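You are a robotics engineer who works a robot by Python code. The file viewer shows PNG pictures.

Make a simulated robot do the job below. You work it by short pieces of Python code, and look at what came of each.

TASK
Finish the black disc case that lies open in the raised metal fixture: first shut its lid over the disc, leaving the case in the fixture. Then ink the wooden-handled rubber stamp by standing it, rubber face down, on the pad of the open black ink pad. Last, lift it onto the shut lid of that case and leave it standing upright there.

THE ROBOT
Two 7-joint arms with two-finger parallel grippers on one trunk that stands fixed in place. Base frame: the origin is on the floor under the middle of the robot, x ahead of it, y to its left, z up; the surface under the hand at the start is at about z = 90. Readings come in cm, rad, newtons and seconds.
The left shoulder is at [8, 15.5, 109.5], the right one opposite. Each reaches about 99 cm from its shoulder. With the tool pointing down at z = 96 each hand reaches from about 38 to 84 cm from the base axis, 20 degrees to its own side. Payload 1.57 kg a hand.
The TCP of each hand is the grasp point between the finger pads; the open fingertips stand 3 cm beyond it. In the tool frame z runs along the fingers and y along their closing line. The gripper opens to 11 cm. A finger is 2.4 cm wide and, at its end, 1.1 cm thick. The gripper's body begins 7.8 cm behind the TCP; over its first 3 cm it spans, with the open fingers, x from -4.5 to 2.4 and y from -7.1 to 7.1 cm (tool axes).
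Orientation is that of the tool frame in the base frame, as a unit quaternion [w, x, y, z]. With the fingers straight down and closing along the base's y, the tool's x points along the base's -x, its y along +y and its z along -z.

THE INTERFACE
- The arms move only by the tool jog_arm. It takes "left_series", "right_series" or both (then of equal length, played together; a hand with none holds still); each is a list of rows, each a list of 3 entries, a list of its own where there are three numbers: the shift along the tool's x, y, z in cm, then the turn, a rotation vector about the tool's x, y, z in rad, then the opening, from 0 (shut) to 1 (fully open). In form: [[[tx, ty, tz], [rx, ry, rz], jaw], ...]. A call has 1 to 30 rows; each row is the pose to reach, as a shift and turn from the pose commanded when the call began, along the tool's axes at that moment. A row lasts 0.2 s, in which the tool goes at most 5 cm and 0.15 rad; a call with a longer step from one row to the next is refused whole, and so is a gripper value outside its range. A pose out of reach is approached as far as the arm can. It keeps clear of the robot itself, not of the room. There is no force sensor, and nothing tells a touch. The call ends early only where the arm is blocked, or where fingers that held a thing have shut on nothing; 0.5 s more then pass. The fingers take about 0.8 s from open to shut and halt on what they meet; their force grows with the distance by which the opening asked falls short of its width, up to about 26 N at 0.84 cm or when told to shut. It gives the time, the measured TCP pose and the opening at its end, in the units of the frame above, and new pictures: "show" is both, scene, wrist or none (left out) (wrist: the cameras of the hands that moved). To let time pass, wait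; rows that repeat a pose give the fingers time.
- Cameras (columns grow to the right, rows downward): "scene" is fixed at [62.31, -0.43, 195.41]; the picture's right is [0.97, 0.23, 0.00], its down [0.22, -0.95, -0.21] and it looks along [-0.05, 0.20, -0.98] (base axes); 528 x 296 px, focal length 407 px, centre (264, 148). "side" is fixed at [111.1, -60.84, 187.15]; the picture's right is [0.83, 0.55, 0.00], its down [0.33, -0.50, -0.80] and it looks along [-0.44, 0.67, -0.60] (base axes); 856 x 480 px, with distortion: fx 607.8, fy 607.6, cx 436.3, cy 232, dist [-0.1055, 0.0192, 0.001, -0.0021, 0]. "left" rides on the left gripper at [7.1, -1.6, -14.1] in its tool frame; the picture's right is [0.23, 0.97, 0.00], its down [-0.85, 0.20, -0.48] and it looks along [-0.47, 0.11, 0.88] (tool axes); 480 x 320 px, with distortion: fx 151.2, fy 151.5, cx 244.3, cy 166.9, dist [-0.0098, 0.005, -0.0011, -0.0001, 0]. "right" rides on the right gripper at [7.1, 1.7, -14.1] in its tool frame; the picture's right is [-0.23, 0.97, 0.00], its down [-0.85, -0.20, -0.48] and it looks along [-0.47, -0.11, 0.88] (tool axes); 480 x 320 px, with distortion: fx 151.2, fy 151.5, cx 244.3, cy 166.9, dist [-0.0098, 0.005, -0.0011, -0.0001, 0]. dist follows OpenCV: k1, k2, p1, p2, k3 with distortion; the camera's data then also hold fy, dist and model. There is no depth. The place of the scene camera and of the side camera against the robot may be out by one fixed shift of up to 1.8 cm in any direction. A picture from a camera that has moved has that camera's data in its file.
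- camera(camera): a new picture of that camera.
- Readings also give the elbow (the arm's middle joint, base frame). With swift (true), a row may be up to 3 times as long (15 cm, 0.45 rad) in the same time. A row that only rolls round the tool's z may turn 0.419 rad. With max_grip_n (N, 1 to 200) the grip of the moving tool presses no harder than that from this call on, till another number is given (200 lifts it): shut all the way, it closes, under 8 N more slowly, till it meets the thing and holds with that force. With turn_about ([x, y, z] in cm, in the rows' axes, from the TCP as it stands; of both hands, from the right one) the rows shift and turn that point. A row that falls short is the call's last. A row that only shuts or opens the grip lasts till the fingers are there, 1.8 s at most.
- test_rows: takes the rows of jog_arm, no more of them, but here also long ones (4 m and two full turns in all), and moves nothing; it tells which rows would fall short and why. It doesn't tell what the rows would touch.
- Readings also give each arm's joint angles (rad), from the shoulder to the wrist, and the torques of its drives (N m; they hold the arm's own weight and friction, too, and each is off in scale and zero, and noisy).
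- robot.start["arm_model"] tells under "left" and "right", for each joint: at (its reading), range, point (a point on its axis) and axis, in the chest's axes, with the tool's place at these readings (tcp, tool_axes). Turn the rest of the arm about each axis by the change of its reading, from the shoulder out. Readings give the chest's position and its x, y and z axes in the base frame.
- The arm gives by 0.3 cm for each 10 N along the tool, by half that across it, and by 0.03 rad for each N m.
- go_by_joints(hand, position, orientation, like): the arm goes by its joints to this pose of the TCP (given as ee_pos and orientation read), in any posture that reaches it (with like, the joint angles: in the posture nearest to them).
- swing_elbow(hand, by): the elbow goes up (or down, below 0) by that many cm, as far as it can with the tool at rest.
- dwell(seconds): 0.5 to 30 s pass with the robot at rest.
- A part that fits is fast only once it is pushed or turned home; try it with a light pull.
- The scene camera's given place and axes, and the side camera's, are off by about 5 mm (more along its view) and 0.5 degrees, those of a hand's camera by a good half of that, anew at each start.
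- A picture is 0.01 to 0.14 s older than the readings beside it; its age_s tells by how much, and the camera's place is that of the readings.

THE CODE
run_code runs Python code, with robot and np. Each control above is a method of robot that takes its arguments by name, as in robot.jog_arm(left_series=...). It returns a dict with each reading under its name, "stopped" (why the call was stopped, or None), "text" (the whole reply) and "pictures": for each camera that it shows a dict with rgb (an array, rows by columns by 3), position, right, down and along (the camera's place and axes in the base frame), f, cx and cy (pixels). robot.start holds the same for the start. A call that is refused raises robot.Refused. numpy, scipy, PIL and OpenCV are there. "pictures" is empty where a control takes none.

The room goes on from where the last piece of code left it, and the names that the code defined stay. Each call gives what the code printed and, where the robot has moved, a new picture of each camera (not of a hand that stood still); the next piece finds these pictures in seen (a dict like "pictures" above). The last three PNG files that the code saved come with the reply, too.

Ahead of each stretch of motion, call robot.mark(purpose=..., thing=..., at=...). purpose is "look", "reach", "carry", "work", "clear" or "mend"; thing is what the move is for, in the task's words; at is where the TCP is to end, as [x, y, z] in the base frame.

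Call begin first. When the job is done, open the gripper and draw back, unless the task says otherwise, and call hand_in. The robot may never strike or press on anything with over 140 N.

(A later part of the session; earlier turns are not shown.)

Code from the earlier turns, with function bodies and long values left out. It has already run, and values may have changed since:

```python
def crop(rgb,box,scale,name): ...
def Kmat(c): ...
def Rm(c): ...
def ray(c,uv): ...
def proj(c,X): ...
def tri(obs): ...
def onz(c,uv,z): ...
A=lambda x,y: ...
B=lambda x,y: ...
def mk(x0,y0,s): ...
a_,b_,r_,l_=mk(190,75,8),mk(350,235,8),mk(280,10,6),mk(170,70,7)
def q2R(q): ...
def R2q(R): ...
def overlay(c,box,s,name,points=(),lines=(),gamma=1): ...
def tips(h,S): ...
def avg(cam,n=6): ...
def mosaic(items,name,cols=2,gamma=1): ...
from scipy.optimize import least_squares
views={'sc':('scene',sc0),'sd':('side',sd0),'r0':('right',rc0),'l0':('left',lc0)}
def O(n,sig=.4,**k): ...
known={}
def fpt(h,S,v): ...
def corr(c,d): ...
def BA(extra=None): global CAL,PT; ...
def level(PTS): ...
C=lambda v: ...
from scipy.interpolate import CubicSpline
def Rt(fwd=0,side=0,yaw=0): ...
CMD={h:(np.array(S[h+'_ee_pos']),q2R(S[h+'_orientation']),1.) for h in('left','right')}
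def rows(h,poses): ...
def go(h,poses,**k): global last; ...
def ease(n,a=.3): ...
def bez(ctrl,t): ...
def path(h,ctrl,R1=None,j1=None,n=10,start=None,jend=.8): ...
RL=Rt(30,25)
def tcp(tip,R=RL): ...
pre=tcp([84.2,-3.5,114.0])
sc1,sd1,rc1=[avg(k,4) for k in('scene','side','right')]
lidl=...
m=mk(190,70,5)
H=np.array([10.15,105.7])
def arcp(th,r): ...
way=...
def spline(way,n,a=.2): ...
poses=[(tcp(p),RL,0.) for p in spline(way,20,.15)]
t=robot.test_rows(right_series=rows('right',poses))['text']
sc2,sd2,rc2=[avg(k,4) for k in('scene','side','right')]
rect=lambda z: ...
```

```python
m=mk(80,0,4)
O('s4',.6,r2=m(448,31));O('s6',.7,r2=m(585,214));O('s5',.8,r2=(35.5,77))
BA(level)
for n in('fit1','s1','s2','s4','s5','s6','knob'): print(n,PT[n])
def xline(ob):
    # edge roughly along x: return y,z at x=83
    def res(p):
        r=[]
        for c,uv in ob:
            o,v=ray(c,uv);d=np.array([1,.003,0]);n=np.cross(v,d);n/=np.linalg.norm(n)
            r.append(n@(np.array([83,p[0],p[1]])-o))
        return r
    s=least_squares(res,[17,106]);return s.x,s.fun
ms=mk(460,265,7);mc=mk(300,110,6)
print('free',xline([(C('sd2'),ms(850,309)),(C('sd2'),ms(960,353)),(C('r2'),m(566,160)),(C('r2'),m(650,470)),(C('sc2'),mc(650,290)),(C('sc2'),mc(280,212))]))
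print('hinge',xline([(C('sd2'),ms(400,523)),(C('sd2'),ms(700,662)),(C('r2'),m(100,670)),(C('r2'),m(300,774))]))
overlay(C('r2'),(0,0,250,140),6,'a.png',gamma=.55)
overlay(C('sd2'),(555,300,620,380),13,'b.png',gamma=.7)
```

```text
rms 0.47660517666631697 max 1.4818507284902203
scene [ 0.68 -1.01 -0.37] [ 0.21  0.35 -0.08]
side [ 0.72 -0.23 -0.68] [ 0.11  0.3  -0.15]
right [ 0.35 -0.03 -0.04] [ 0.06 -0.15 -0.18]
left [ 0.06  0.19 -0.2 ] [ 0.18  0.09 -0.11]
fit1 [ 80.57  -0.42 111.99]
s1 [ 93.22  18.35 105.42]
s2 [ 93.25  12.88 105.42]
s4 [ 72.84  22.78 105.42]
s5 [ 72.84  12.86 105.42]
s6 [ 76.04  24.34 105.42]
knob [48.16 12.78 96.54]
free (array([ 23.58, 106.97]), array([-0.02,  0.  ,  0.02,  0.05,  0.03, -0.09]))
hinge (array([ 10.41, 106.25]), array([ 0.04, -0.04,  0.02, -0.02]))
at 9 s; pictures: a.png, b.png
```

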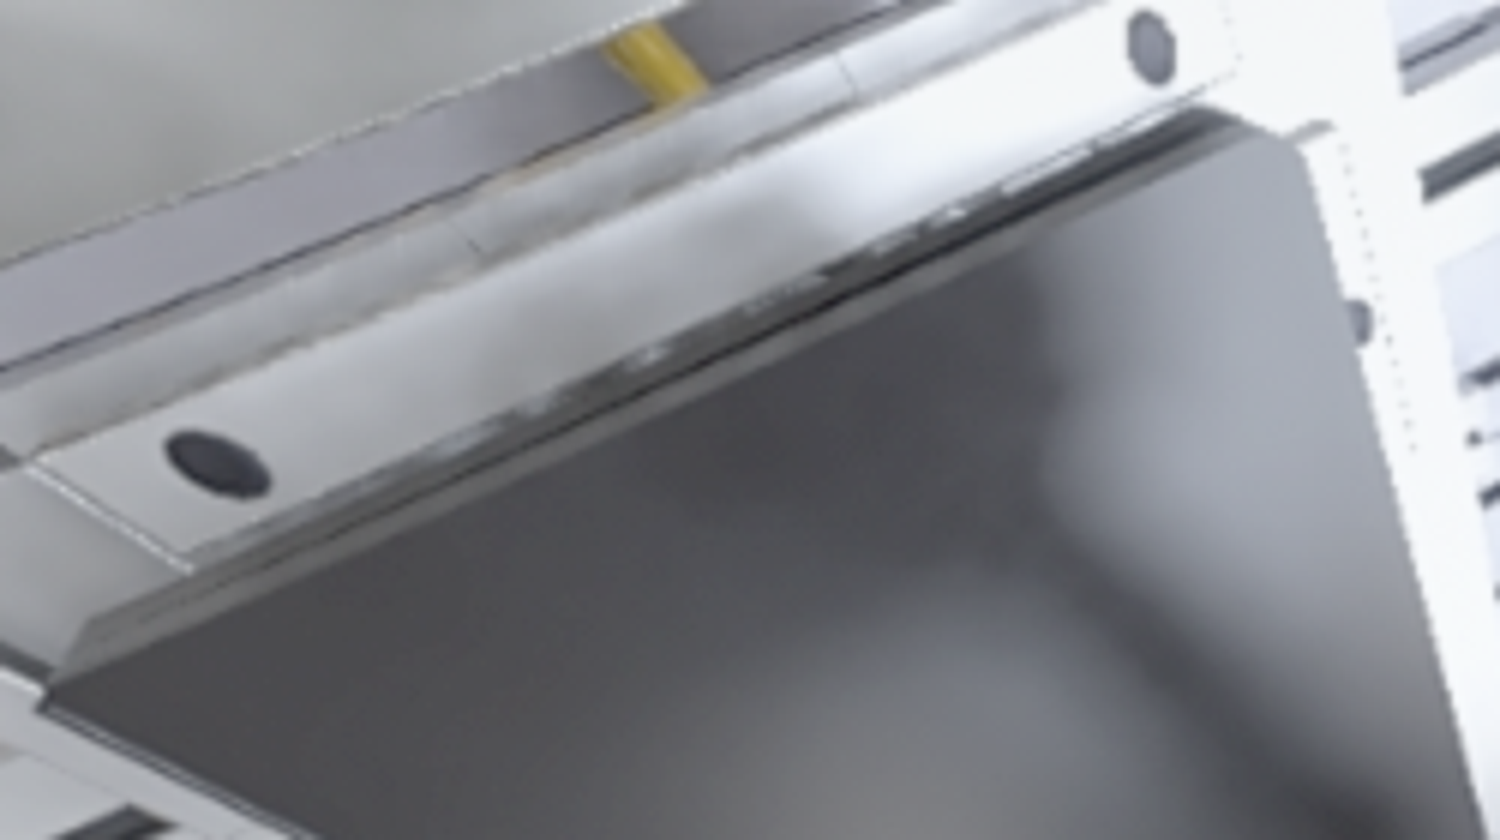

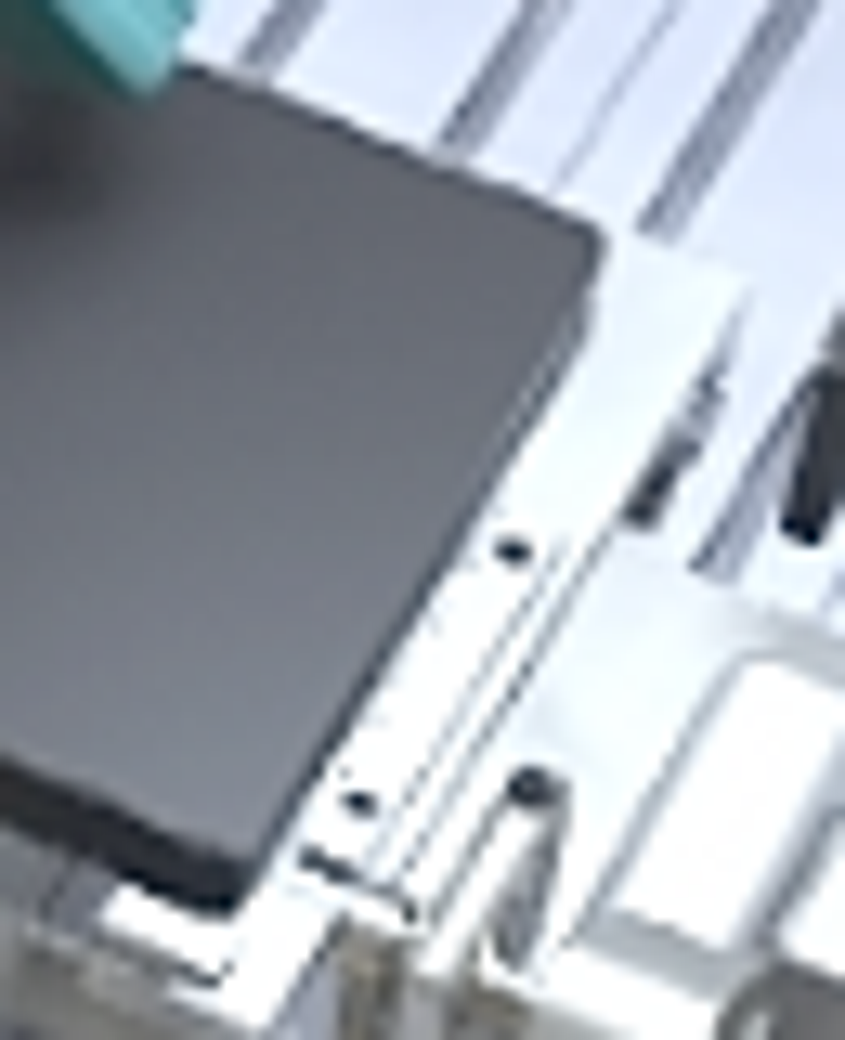

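```python
pp=CMD['right'][0]+np.array([0,0,-1.6])
robot.mark(purpose='work',thing='lid of the black disc case',at=pp.tolist())
go('right',path('right',[pp],n=5))
sc3,sd3,rc3=[avg(k,4) for k in('scene','side','right')]
views.update(sc3=('scene',sc3),sd3=('side',sd3),r3=('right',rc3));S3=last
overlay(C('r3'),(0,0,270,170),5,'a.png',gamma=.55)
overlay(C('sd3'),(555,300,620,380),13,'b.png',gamma=.7)
```

```text
t 9.8 stopped None pos [83.6, 20.86, 109.22] err [-0.14  0.01  0.64] rot err [ 0.28 -0.24  0.27] open 0.01 tq [-3.23, -25.0, 0.03, -7.42, -0.21, -0.31, 0.04] elbow [39.05, -3.43, 129.91]
at 10 s; pictures: scene, right, side, a.png, b.png
```

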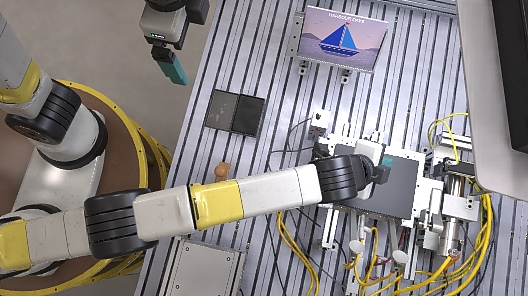

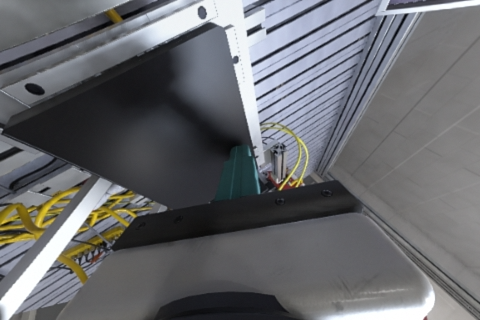

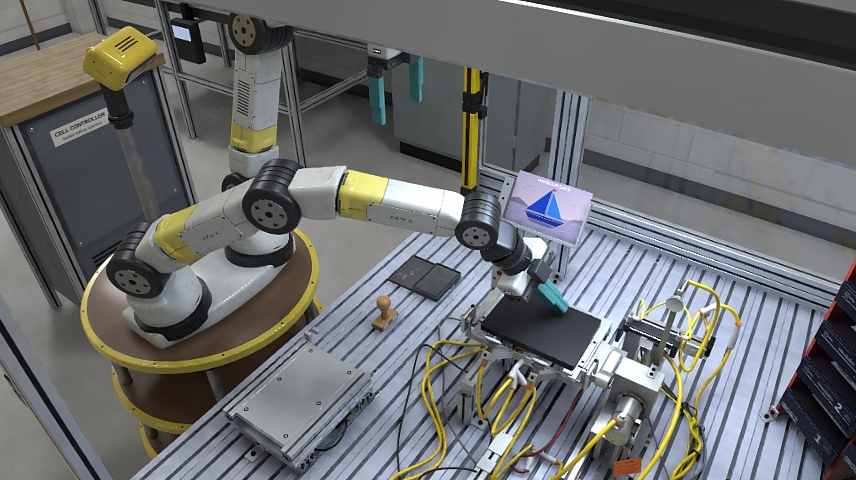

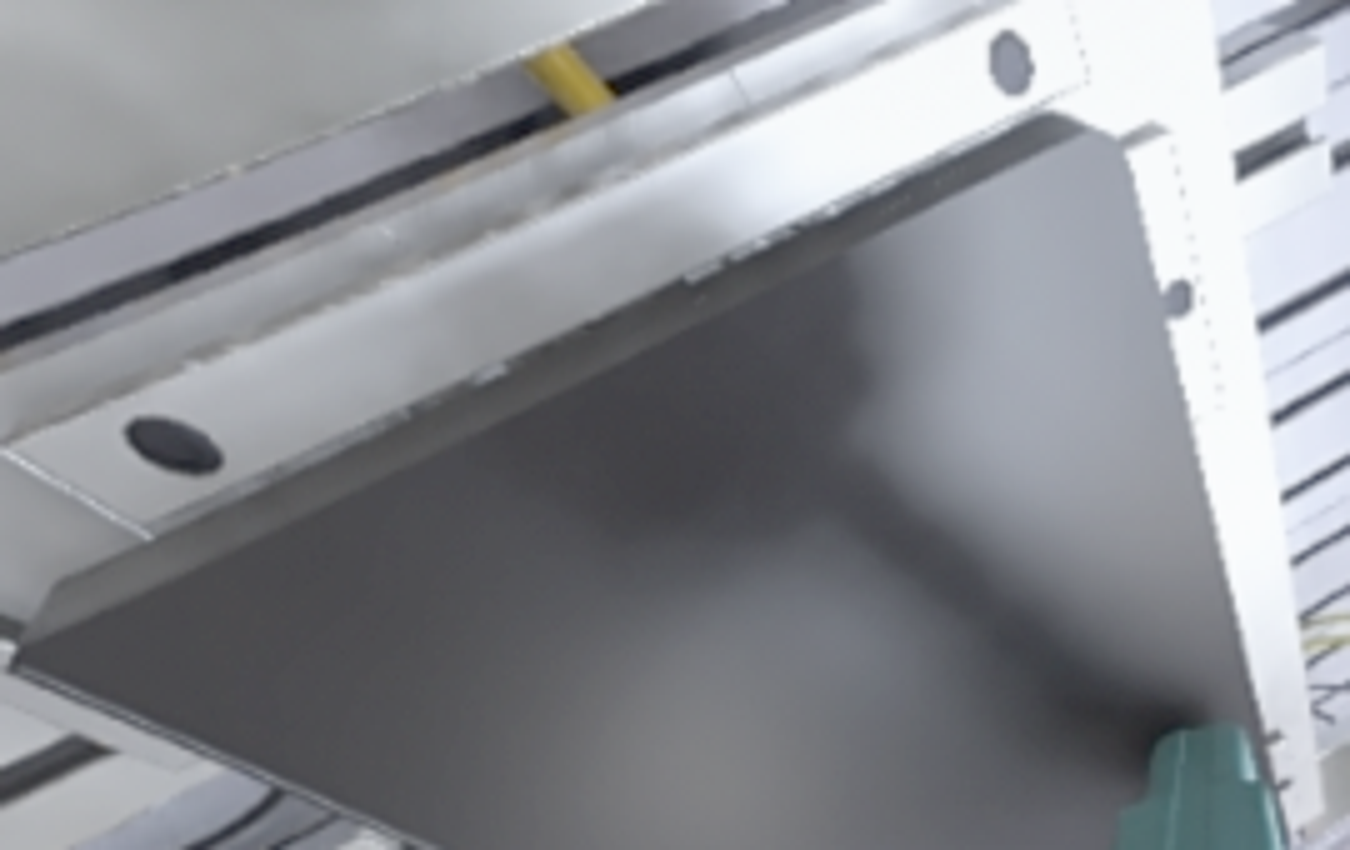

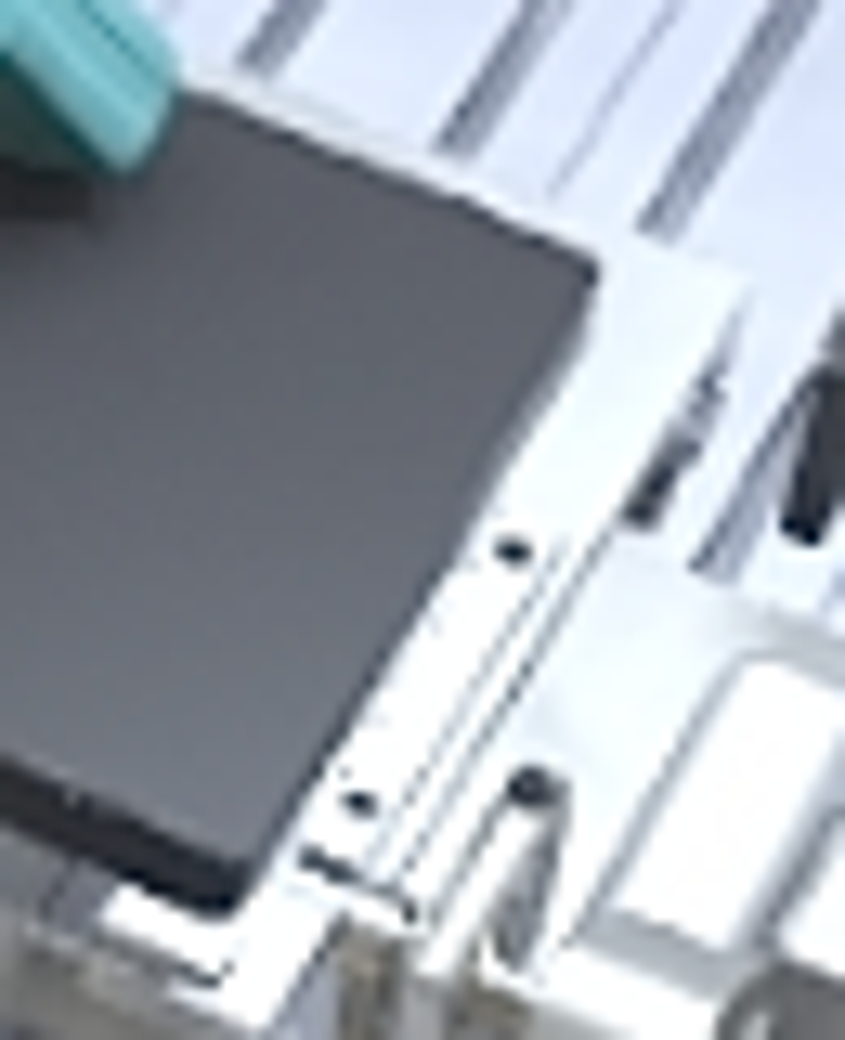

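```python
pp=CMD['right'][0]+np.array([0,0,-.35])
robot.mark(purpose='work',thing='lid of the black disc case',at=pp.tolist())
go('right',path('right',[pp],n=2))
sd4,rc4=[avg(k,4) for k in('side','right')];S4=last
pp=CMD['right'][0]+np.array([-2.5,-2,6.])
robot.mark(purpose='clear',thing='lid of the black disc case',at=pp.tolist())
go('right',path('right',[CMD['right'][0]+np.array([0,0,3]),pp],n=4))
sc5,sd5,rc5=[avg(k,4) for k in('scene','side','right')]
views.update(sd4=('side',sd4),r4=('right',rc4),sc5=('scene',sc5),sd5=('side',sd5),r5=('right',rc5));S5=last
overlay(C('r5'),(30,0,300,170),5,'a.png',gamma=.55)
mosaic([(c,(570,300,615,345),11) for c in(sd2,sd3,sd4,sd5)],'b.png',gamma=.7)
for c in(sd2,sd3,sd4,sd5): print(c['rgb'][309:323,594].mean(1).round())
```

```text
t 10.5 stopped None pos [83.47, 20.73, 109.26] err [-0.27 -0.12  1.03] rot err [ 0.35 -0.38  0.38] open 0.01 tq [-2.45, -21.42, -0.47, -6.1, -0.38, -0.28, -0.05] elbow [39.37, -3.17, 129.97]
t 11.7 stopped None pos [81.06, 18.7, 114.57] err [-0.18 -0.15  0.34] rot err [ 0.15 -0.1   0.27] open 0.01 tq [-3.39, -25.28, -0.18, -9.91, -0.04, -0.79, 0.12] elbow [36.89, -5.11, 133.88]
[237. 235. 230. 234. 239. 114.  62.  72.  75.  75.  75.  76.  76.  77.]
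[236. 235. 232. 232. 226. 227. 233. 240.  91.  58.  66.  67.  68.  69.]
[236. 235. 231. 232. 225. 226. 232. 240.  91.  58.  67.  68.  67.  68.]
[236. 235. 231. 232. 226. 226. 232. 240.  91.  58.  67.  68.  69.  68.]
at 12 s; pictures: scene, right, side, a.png, b.png
```

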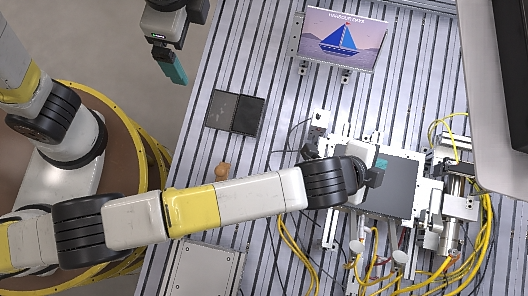

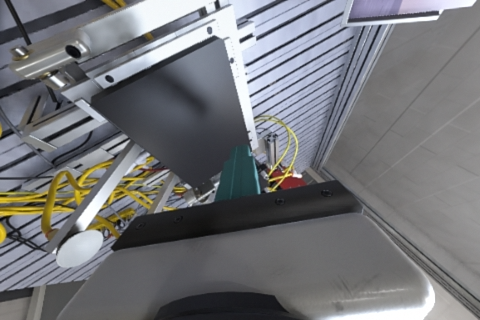

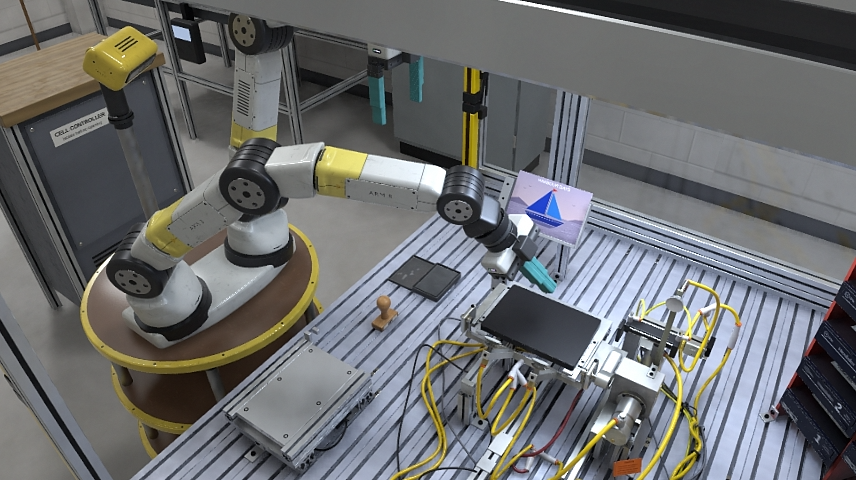

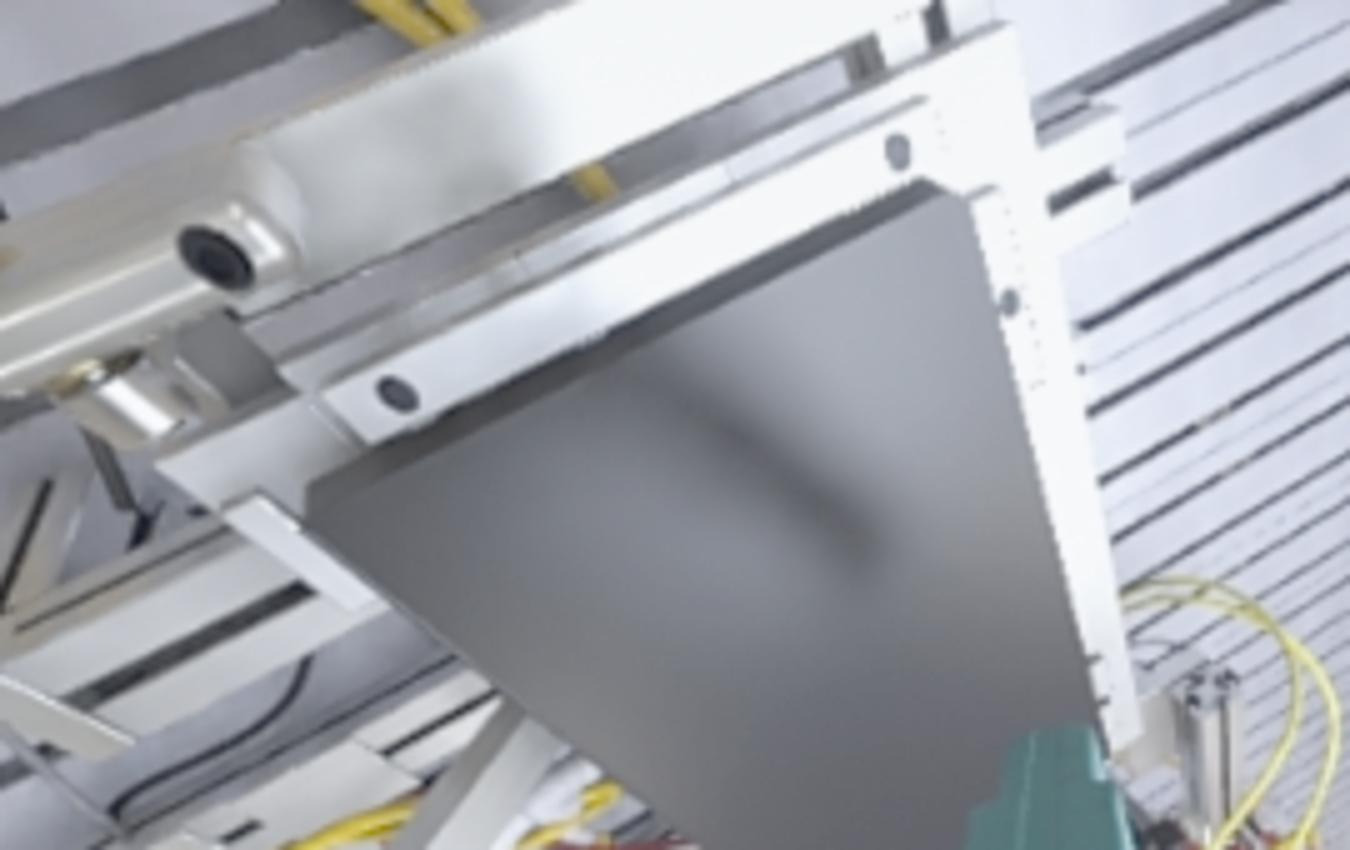

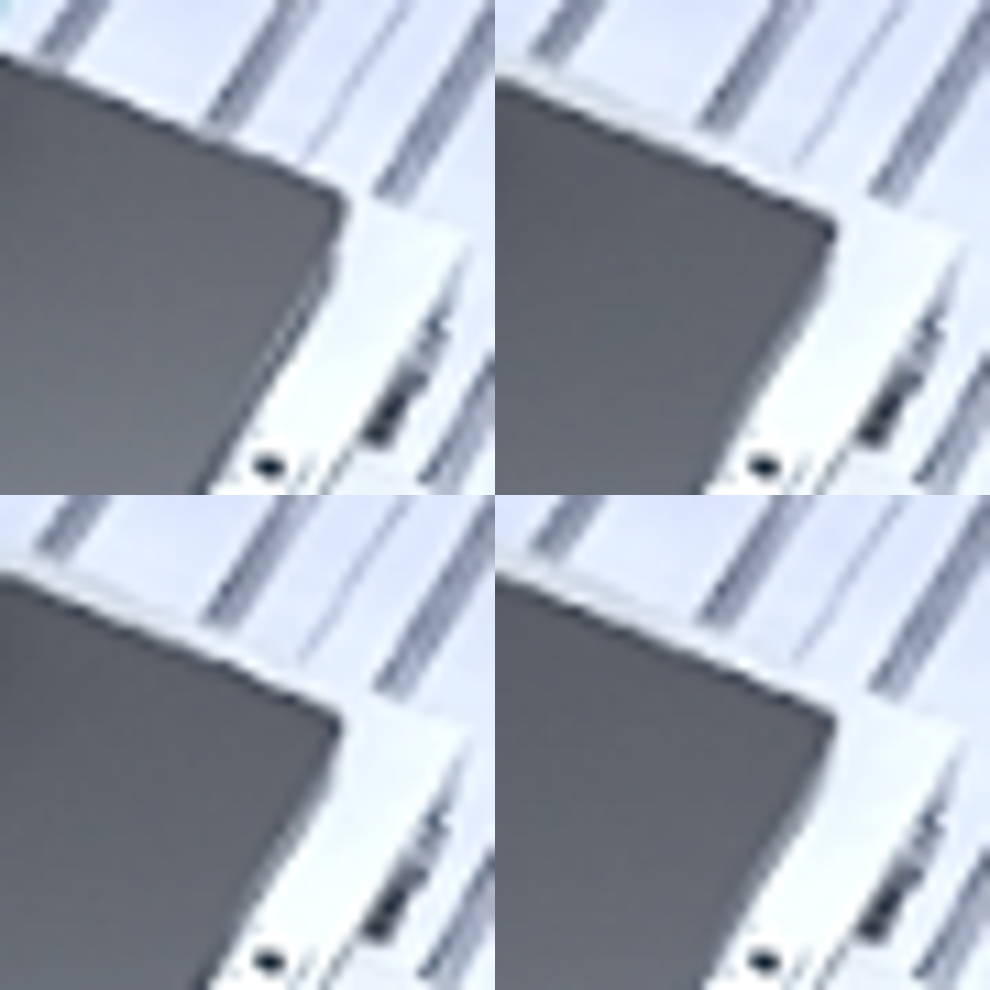

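```python
park=np.array([56,-12,122.])
poses=path('right',[(73,12,124),park],j1=1.,n=12)
t=robot.test_rows(right_series=rows('right',poses))['text'];assert 'every row' in t,t
robot.mark(purpose='clear',thing='lid of the black disc case',at=park.tolist())
go('right',poses)
RS=Rt(25)
knob=np.array([48.15,12.8,96.3])
pre=knob-RS[:,2]*8.5
poses=path('left',[(42,13.5,116),pre],RS,.55,n=12)
t=robot.test_rows(left_series=rows('left',poses))['text'];assert 'every row' in t,t
robot.mark(purpose='reach',thing='wooden-handled rubber stamp',at=(knob-RS[:,2]).tolist())
go('left',poses)
sc6,sd6,rc6,lc6=[avg(k,4) for k in('scene','side','right','left')]
views.update(sc6=('scene',sc6),sd6=('side',sd6),r6=('right',rc6),l6=('left',lc6));S6=last
print(last['left_joint angles'])
kp=[PT[k] for k in('knob','pad++','pad+-','lid--','lid-+','mark')]
overlay(C('l6'),(180,40,480,240),4,'a.png',points=kp,lines=tips('left',last))
overlay(C('sd6'),(340,235,480,355),8,'b.png',points=kp,lines=tips('left',last))
```

```text
t 14.7 stopped None pos [55.99, -11.86, 122.29] err [-0.01  0.14  0.29] rot err [ 0.33 -0.3   0.02] open 10.99 tq [-1.53, -9.09, 0.84, -9.71, 0.16, -0.5, 0.06] elbow [9.11, -21.99, 147.91]
t 18.1 stopped None pos [44.4, 12.64, 104.06] err [-0.16 -0.16  0.06] rot err [0.04 0.18 0.36] open 6.01 tq [-1.2, -6.29, 0.7, -7.15, -0.11, -0.39, 0.09] elbow [8.32, 20.69, 148.43]
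[-0.026, -0.086, 0.175, 2.501, -0.609, 0.386, 0.703]
at 18 s; pictures: scene, right, left, side, a.png, b.png
```

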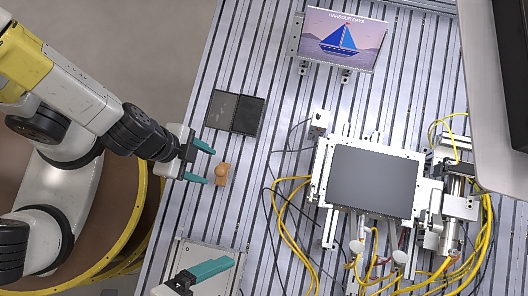

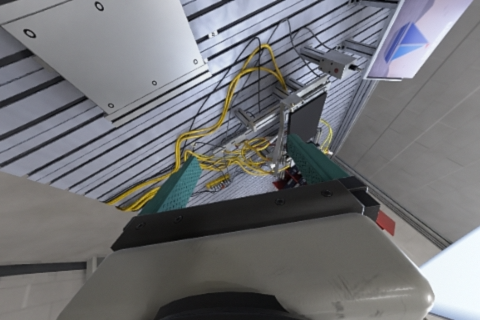

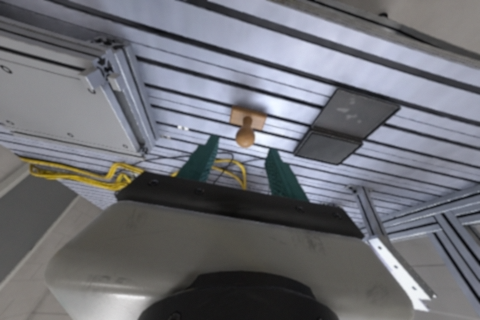

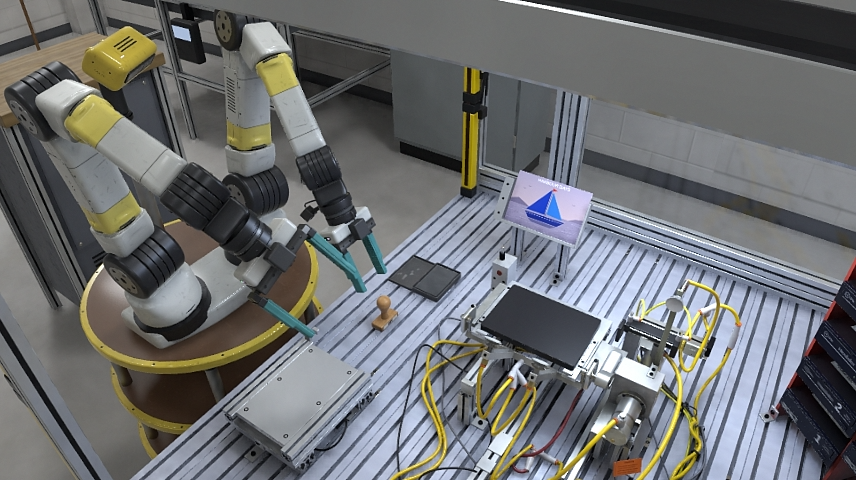

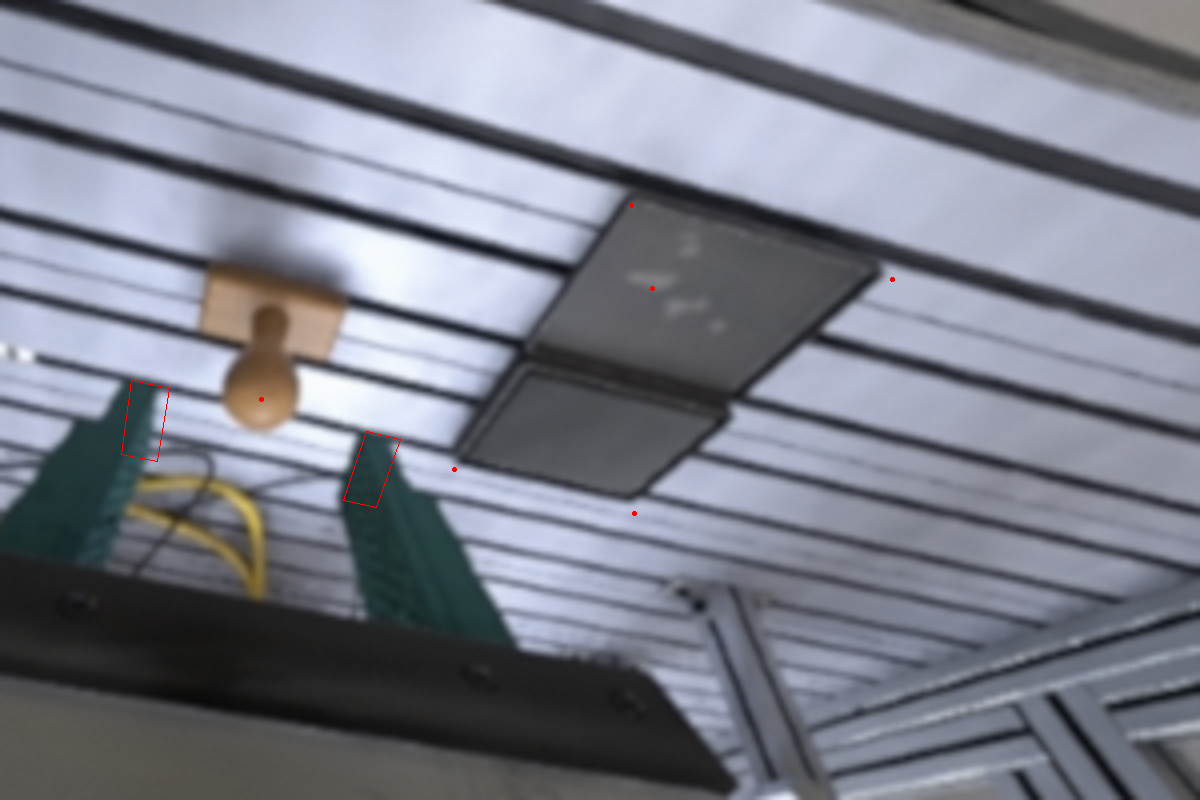

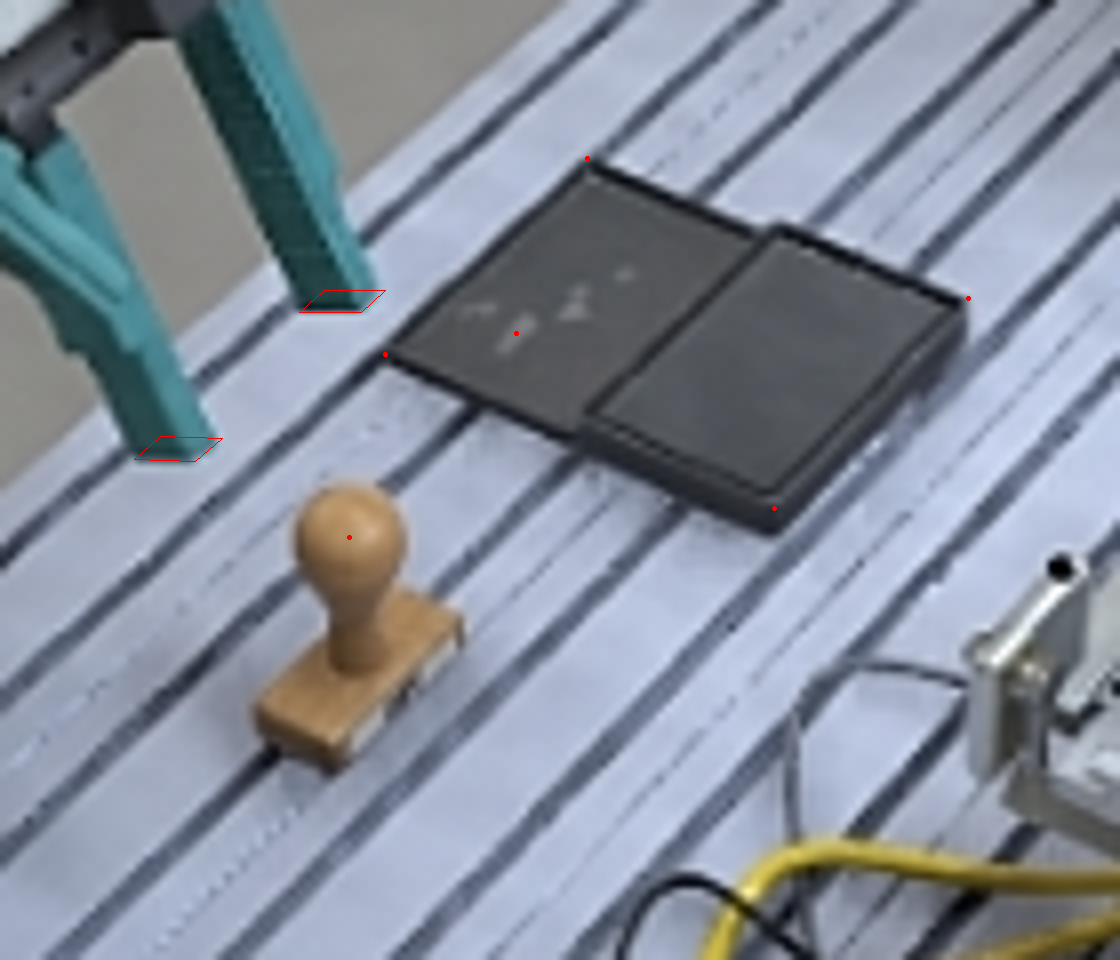

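```python
m=mk(180,40,4)
for n,uv,s in [('knob',(261,394),.4),('mark',(651,279),.5),('lid--',(632,190),1.),('lid-+',(885,270),1.),('pad++',(631,500),1.),('pad+-',(453,462),1.)]: O(n,s,l6=m(*uv))
o=S6['left_opening']/2
known['g1']=fpt('left',S6,(1.2,-o-.55,3));known['g2']=fpt('left',S6,(1.2,o+.55,3))
O('g1',.6,l6=m(141,379));O('g2',.6,l6=m(376,432))
m2=mk(340,235,8)
known['g3']=fpt('left',S6,(-1.2,-o-.55,3));known['g4']=fpt('left',S6,(-1.2,o+.55,3))
O('g3',.6,sd6=m2(207,452));O('g4',.6,sd6=m2(370,303))
m5=mk(30,0,5)
for n,uv in [('s4',(897,152)),('s5',(398,393)),('s6',(1009,302)),('hb1',(216,258))]: O(n,.8,r5=m5(*uv))
def lev2(PTS): return np.r_[level(PTS),(PTS['pad++'][2]-PTS['pad+-'][2])/.03,(PTS['lid-+'][2]-PTS['lid--'][2])/.03]
BA(lev2)
for n in('knob','mark','lid--','lid-+','pad++','pad+-','b1','b2','s1','s4','disc'): print(n,PT[n])
for n,a,b,l in [('pad in --',(340,440),(590,413),(533,365)),('pad in -+',(408,168),(782,238),(716,414)),('pad in ++',(585,205),(945,305),(627,491)),('pad in +-',(520,478),(768,488),(468,457)),
  ('blk+-',(283,890),(337,742),(198,332)),('blk++',(327,712),(464,615),(329,362)),('blk--',(195,872),(254,706),(207,275)),('blk-+',(243,693),(402,585),(346,305))]:
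    print(n,*tri([(C('sc'),a_(*a)),(C('sd'),m2(*b)),(C('l6'),m(*l))]))
overlay(C('l6'),(215,90,285,160),12,'a.png',points=[PT['knob']])
overlay(C('sc6'),(180,85,275,195),8,'b.png',points=[PT['knob']],lines=tips('left',S6))
```

```text
rms 0.6102266405385008 max 2.839352597223126
scene [ 0.68 -0.79 -0.4 ] [ 0.01  0.34 -0.06]
side [ 0.58 -0.42 -0.73] [ 0.2   0.21 -0.1 ]
right [ 0.38 -0.1  -0.07] [ 0.05 -0.16 -0.16]
left [ 0.26  0.4  -0.28] [-0.    0.03 -0.16]
knob [48.12 12.94 96.37]
mark [42.81 27.53 90.52]
lid-- [40.08 24.44 90.74]
lid-+ [40.02 35.29 90.75]
pad++ [54.23 35.24 91.66]
pad+- [54.29 24.49 91.66]
b1 [62.34 45.68 90.85]
b2 [74.32 45.68 90.91]
s1 [ 93.24  18.5  105.34]
s4 [ 72.82  22.9  105.34]
disc [ 83.05  17.04 105.43]
pad in -- [47.51 24.99 91.38] [array([-0.8, -0.4]), array([0.4, 0.6]), array([-0.3,  0.6])]
pad in -+ [47.66 34.7  91.38] [array([-0. , -0.1]), array([-0.3,  0.6]), array([0.6, 0.6])]
pad in ++ [53.72 34.67 91.49] [array([-0.4,  0. ]), array([0. , 0.9]), array([0.7, 0.8])]
pad in +- [53.74 25.04 91.54] [array([-0.5, -0.4]), array([0.1, 0.5]), array([-0.1,  0.4])]
blk+- [49.61  9.96 91.76] [array([-0. , -0.1]), array([-0.2,  0.2]), array([0.1, 0.2])]
blk++ [49.55 15.97 91.72] [array([-0.1, -0.3]), array([0.1, 0. ]), array([-0.4, -0.1])]
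blk-- [46.74  9.92 91.63] [array([ 0.2, -0.1]), array([-0.2, -0. ]), array([-0.1, -0.1])]
blk-+ [46.86 16.06 91.26] [array([ 0.7, -0.2]), array([-1.3,  0.3]), array([0.6, 0.5])]
at 18 s; pictures: a.png, b.png
```

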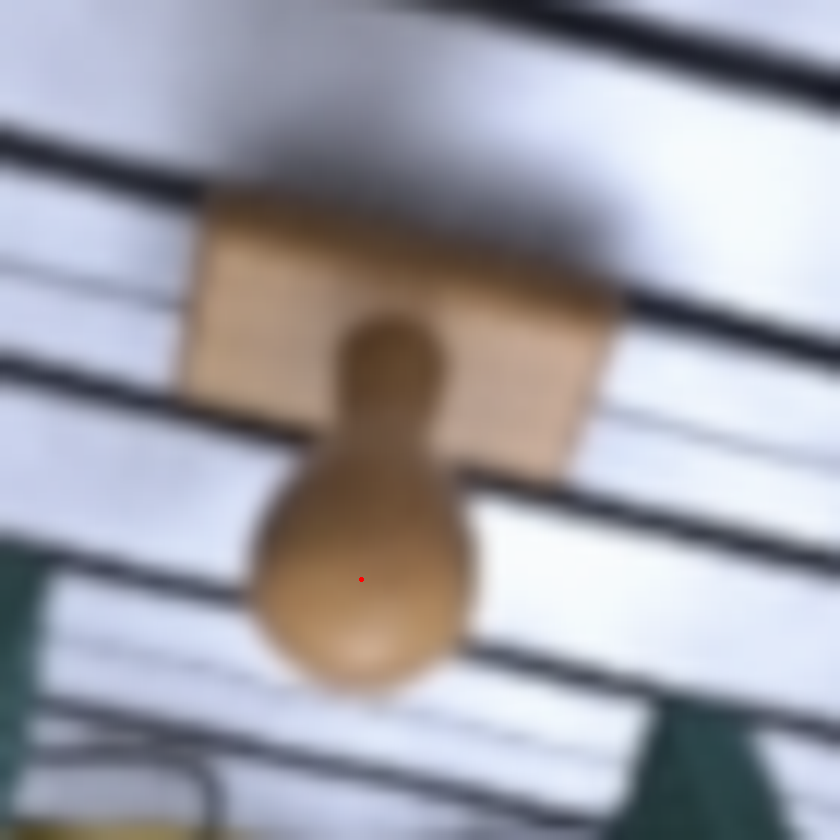

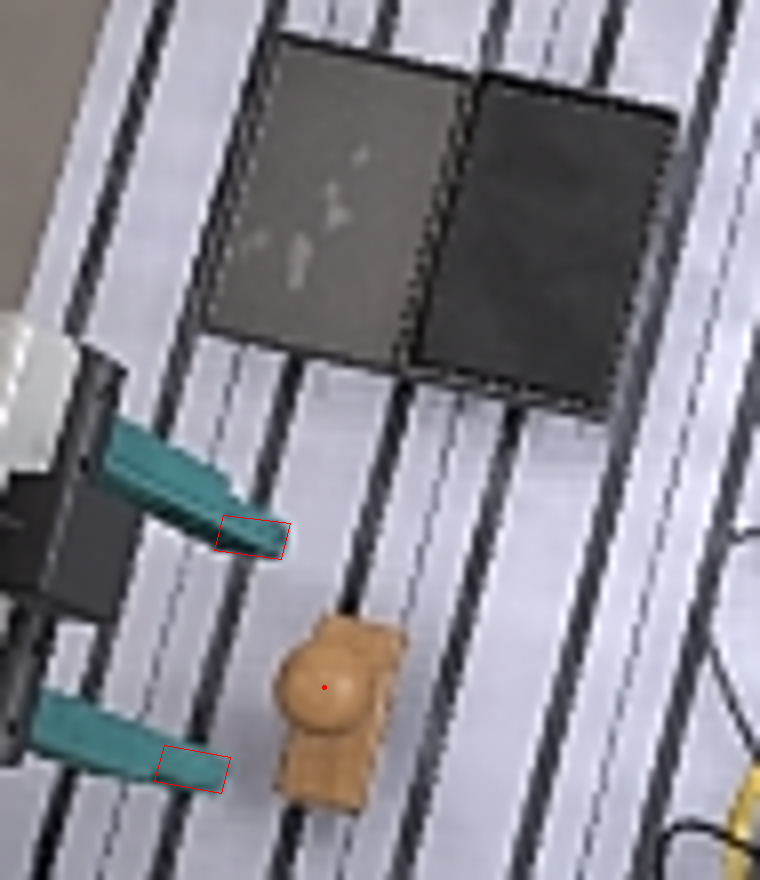

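```python
knob=np.array([48.13,12.95,96.37])
g=knob-RS[:,2]*.8+np.array([.1,.12,0])
poses=path('left',[g],RS,.45,n=5)
t=robot.test_rows(left_series=rows('left',poses))['text'];assert 'every row' in t,t
robot.mark(purpose='reach',thing='wooden-handled rubber stamp',at=g.tolist())
go('left',poses+[(g,RS,0.)],max_grip_n=20)
sc7,sd7,lc7=[avg(k,4) for k in('scene','side','left')]
views.update(sc7=('scene',sc7),sd7=('side',sd7),l7=('left',lc7));S7=last
print(last['left_joint angles'])
overlay(C('l7'),(180,90,320,210),7,'a.png',points=[knob])
overlay(C('sd7'),(340,235,480,355),8,'b.png',points=[knob],lines=tips('left',last))
```

```text
t 20.8 stopped None pos [47.63, 12.95, 97.13] err [-0.26 -0.12  0.03] rot err [-0.06  0.18 -0.25] open 2.99 tq [-1.56, -8.68, 1.99, -5.27, -0.04, -0.16, 0.12] elbow [17.76, 20.89, 147.4]
[-0.037, 0.154, 0.103, 2.501, -1.264, 0.225, 1.307]
at 21 s; pictures: scene, left, side, a.png, b.png
```

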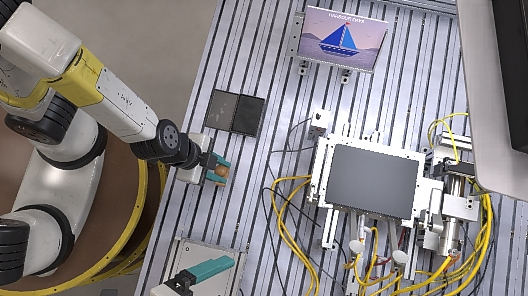

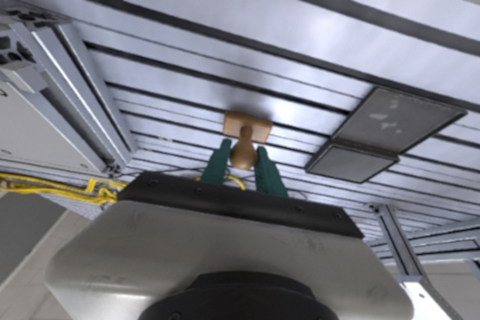

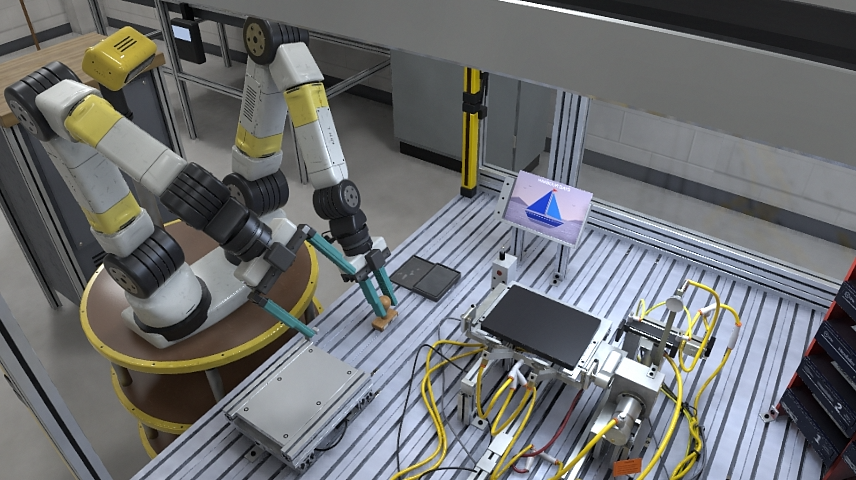

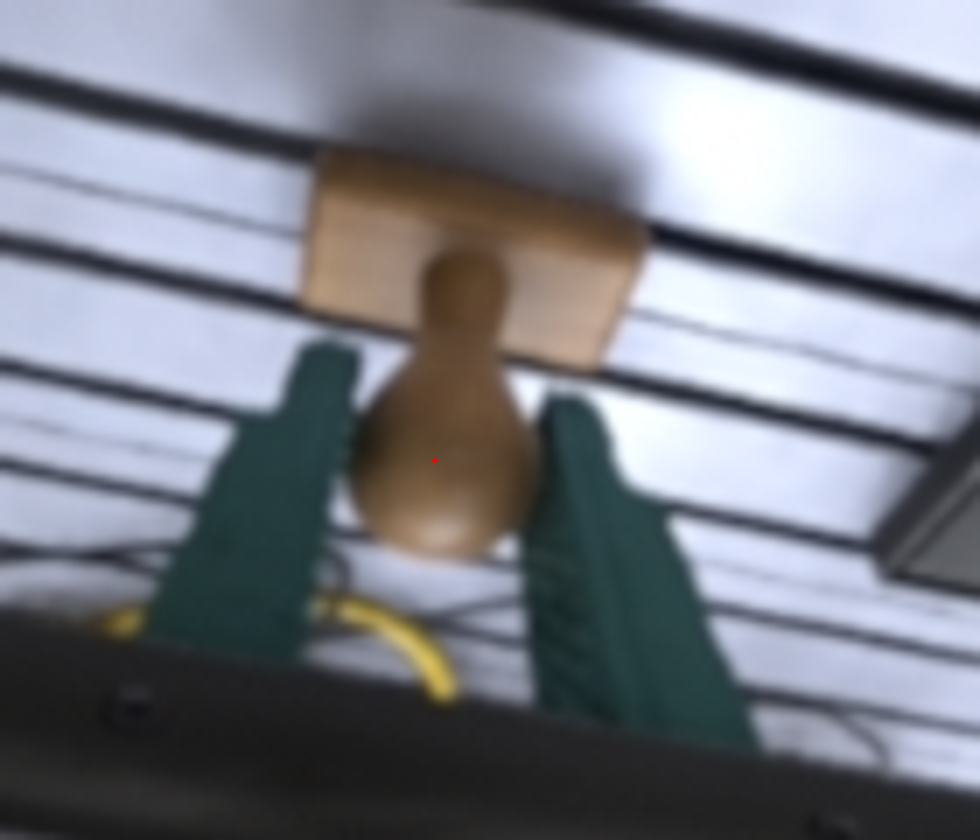

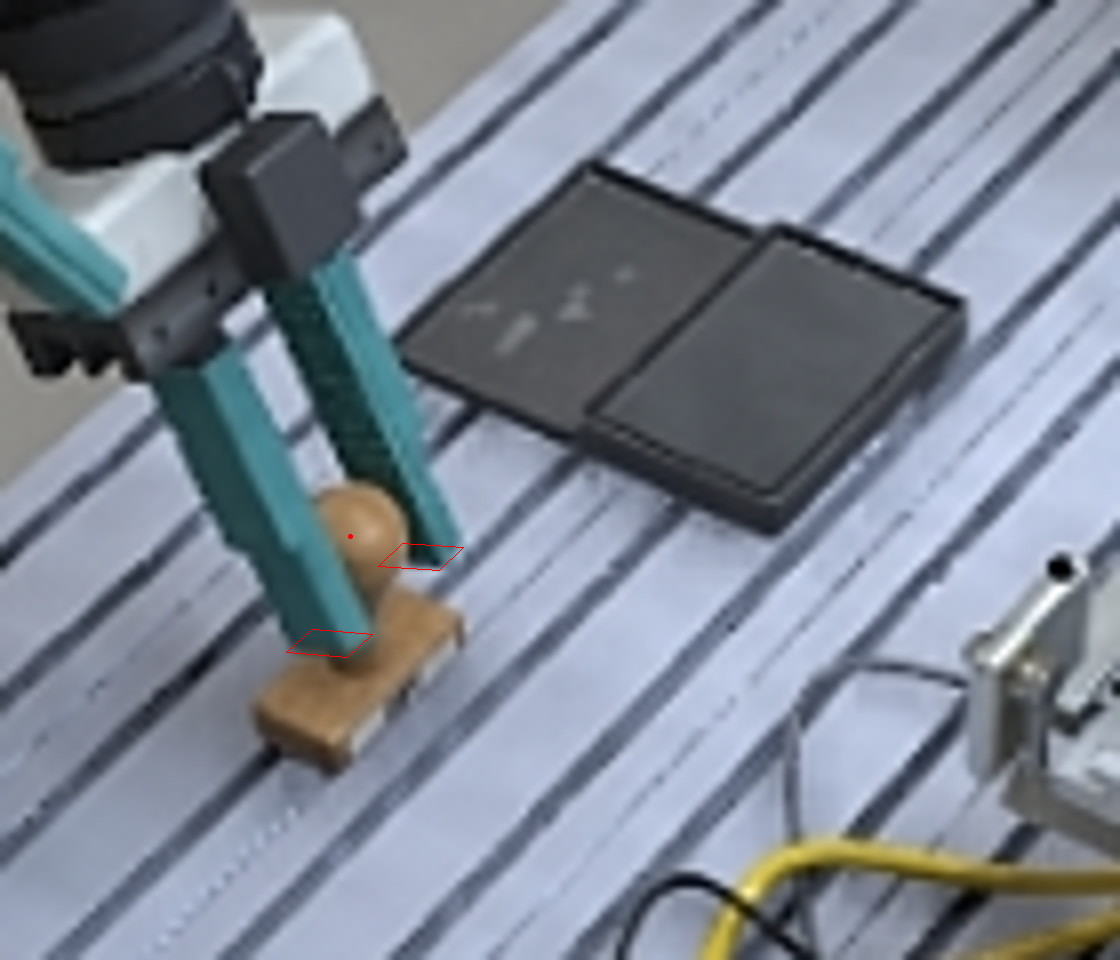

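```python
p0=CMD['left'][0].copy(); Gz=S7['left_ee_pos'][2]
p1=np.array([50.67-.45+.2,29.85,p0[2]+1.7])
poses=path('left',[p0+[0,0,6.5],p1+[0,0,5],p1],n=12)
t=robot.test_rows(left_series=rows('left',poses))['text'];assert 'every row' in t,t
robot.mark(purpose='carry',thing='wooden-handled rubber stamp',at=(p1-[0,0,.6]).tolist())
go('left',poses)
sc8,sd8,lc8=[avg(k,4) for k in('scene','side','left')]
views.update(sc8=('scene',sc8),sd8=('side',sd8),l8=('left',lc8));S8=last
print(last['left_joint angles'])
overlay(C('l8'),(180,90,320,210),7,'a.png',gamma=.8)
overlay(C('sd8'),(385,225,485,315),10,'b.png',gamma=.8)
```

```text
t 23.6 stopped None pos [50.24, 29.67, 98.82] err [-0.18 -0.18  0.02] rot err [ 0.05 -0.18 -0.22] open 2.99 tq [-1.55, -12.05, 1.14, -6.37, -0.09, -0.6, 0.2] elbow [16.06, 25.52, 146.73]
[0.501, 0.138, 0.14, 2.33, 0.007, 0.206, -0.414]
at 24 s; pictures: scene, left, side, a.png, b.png
```

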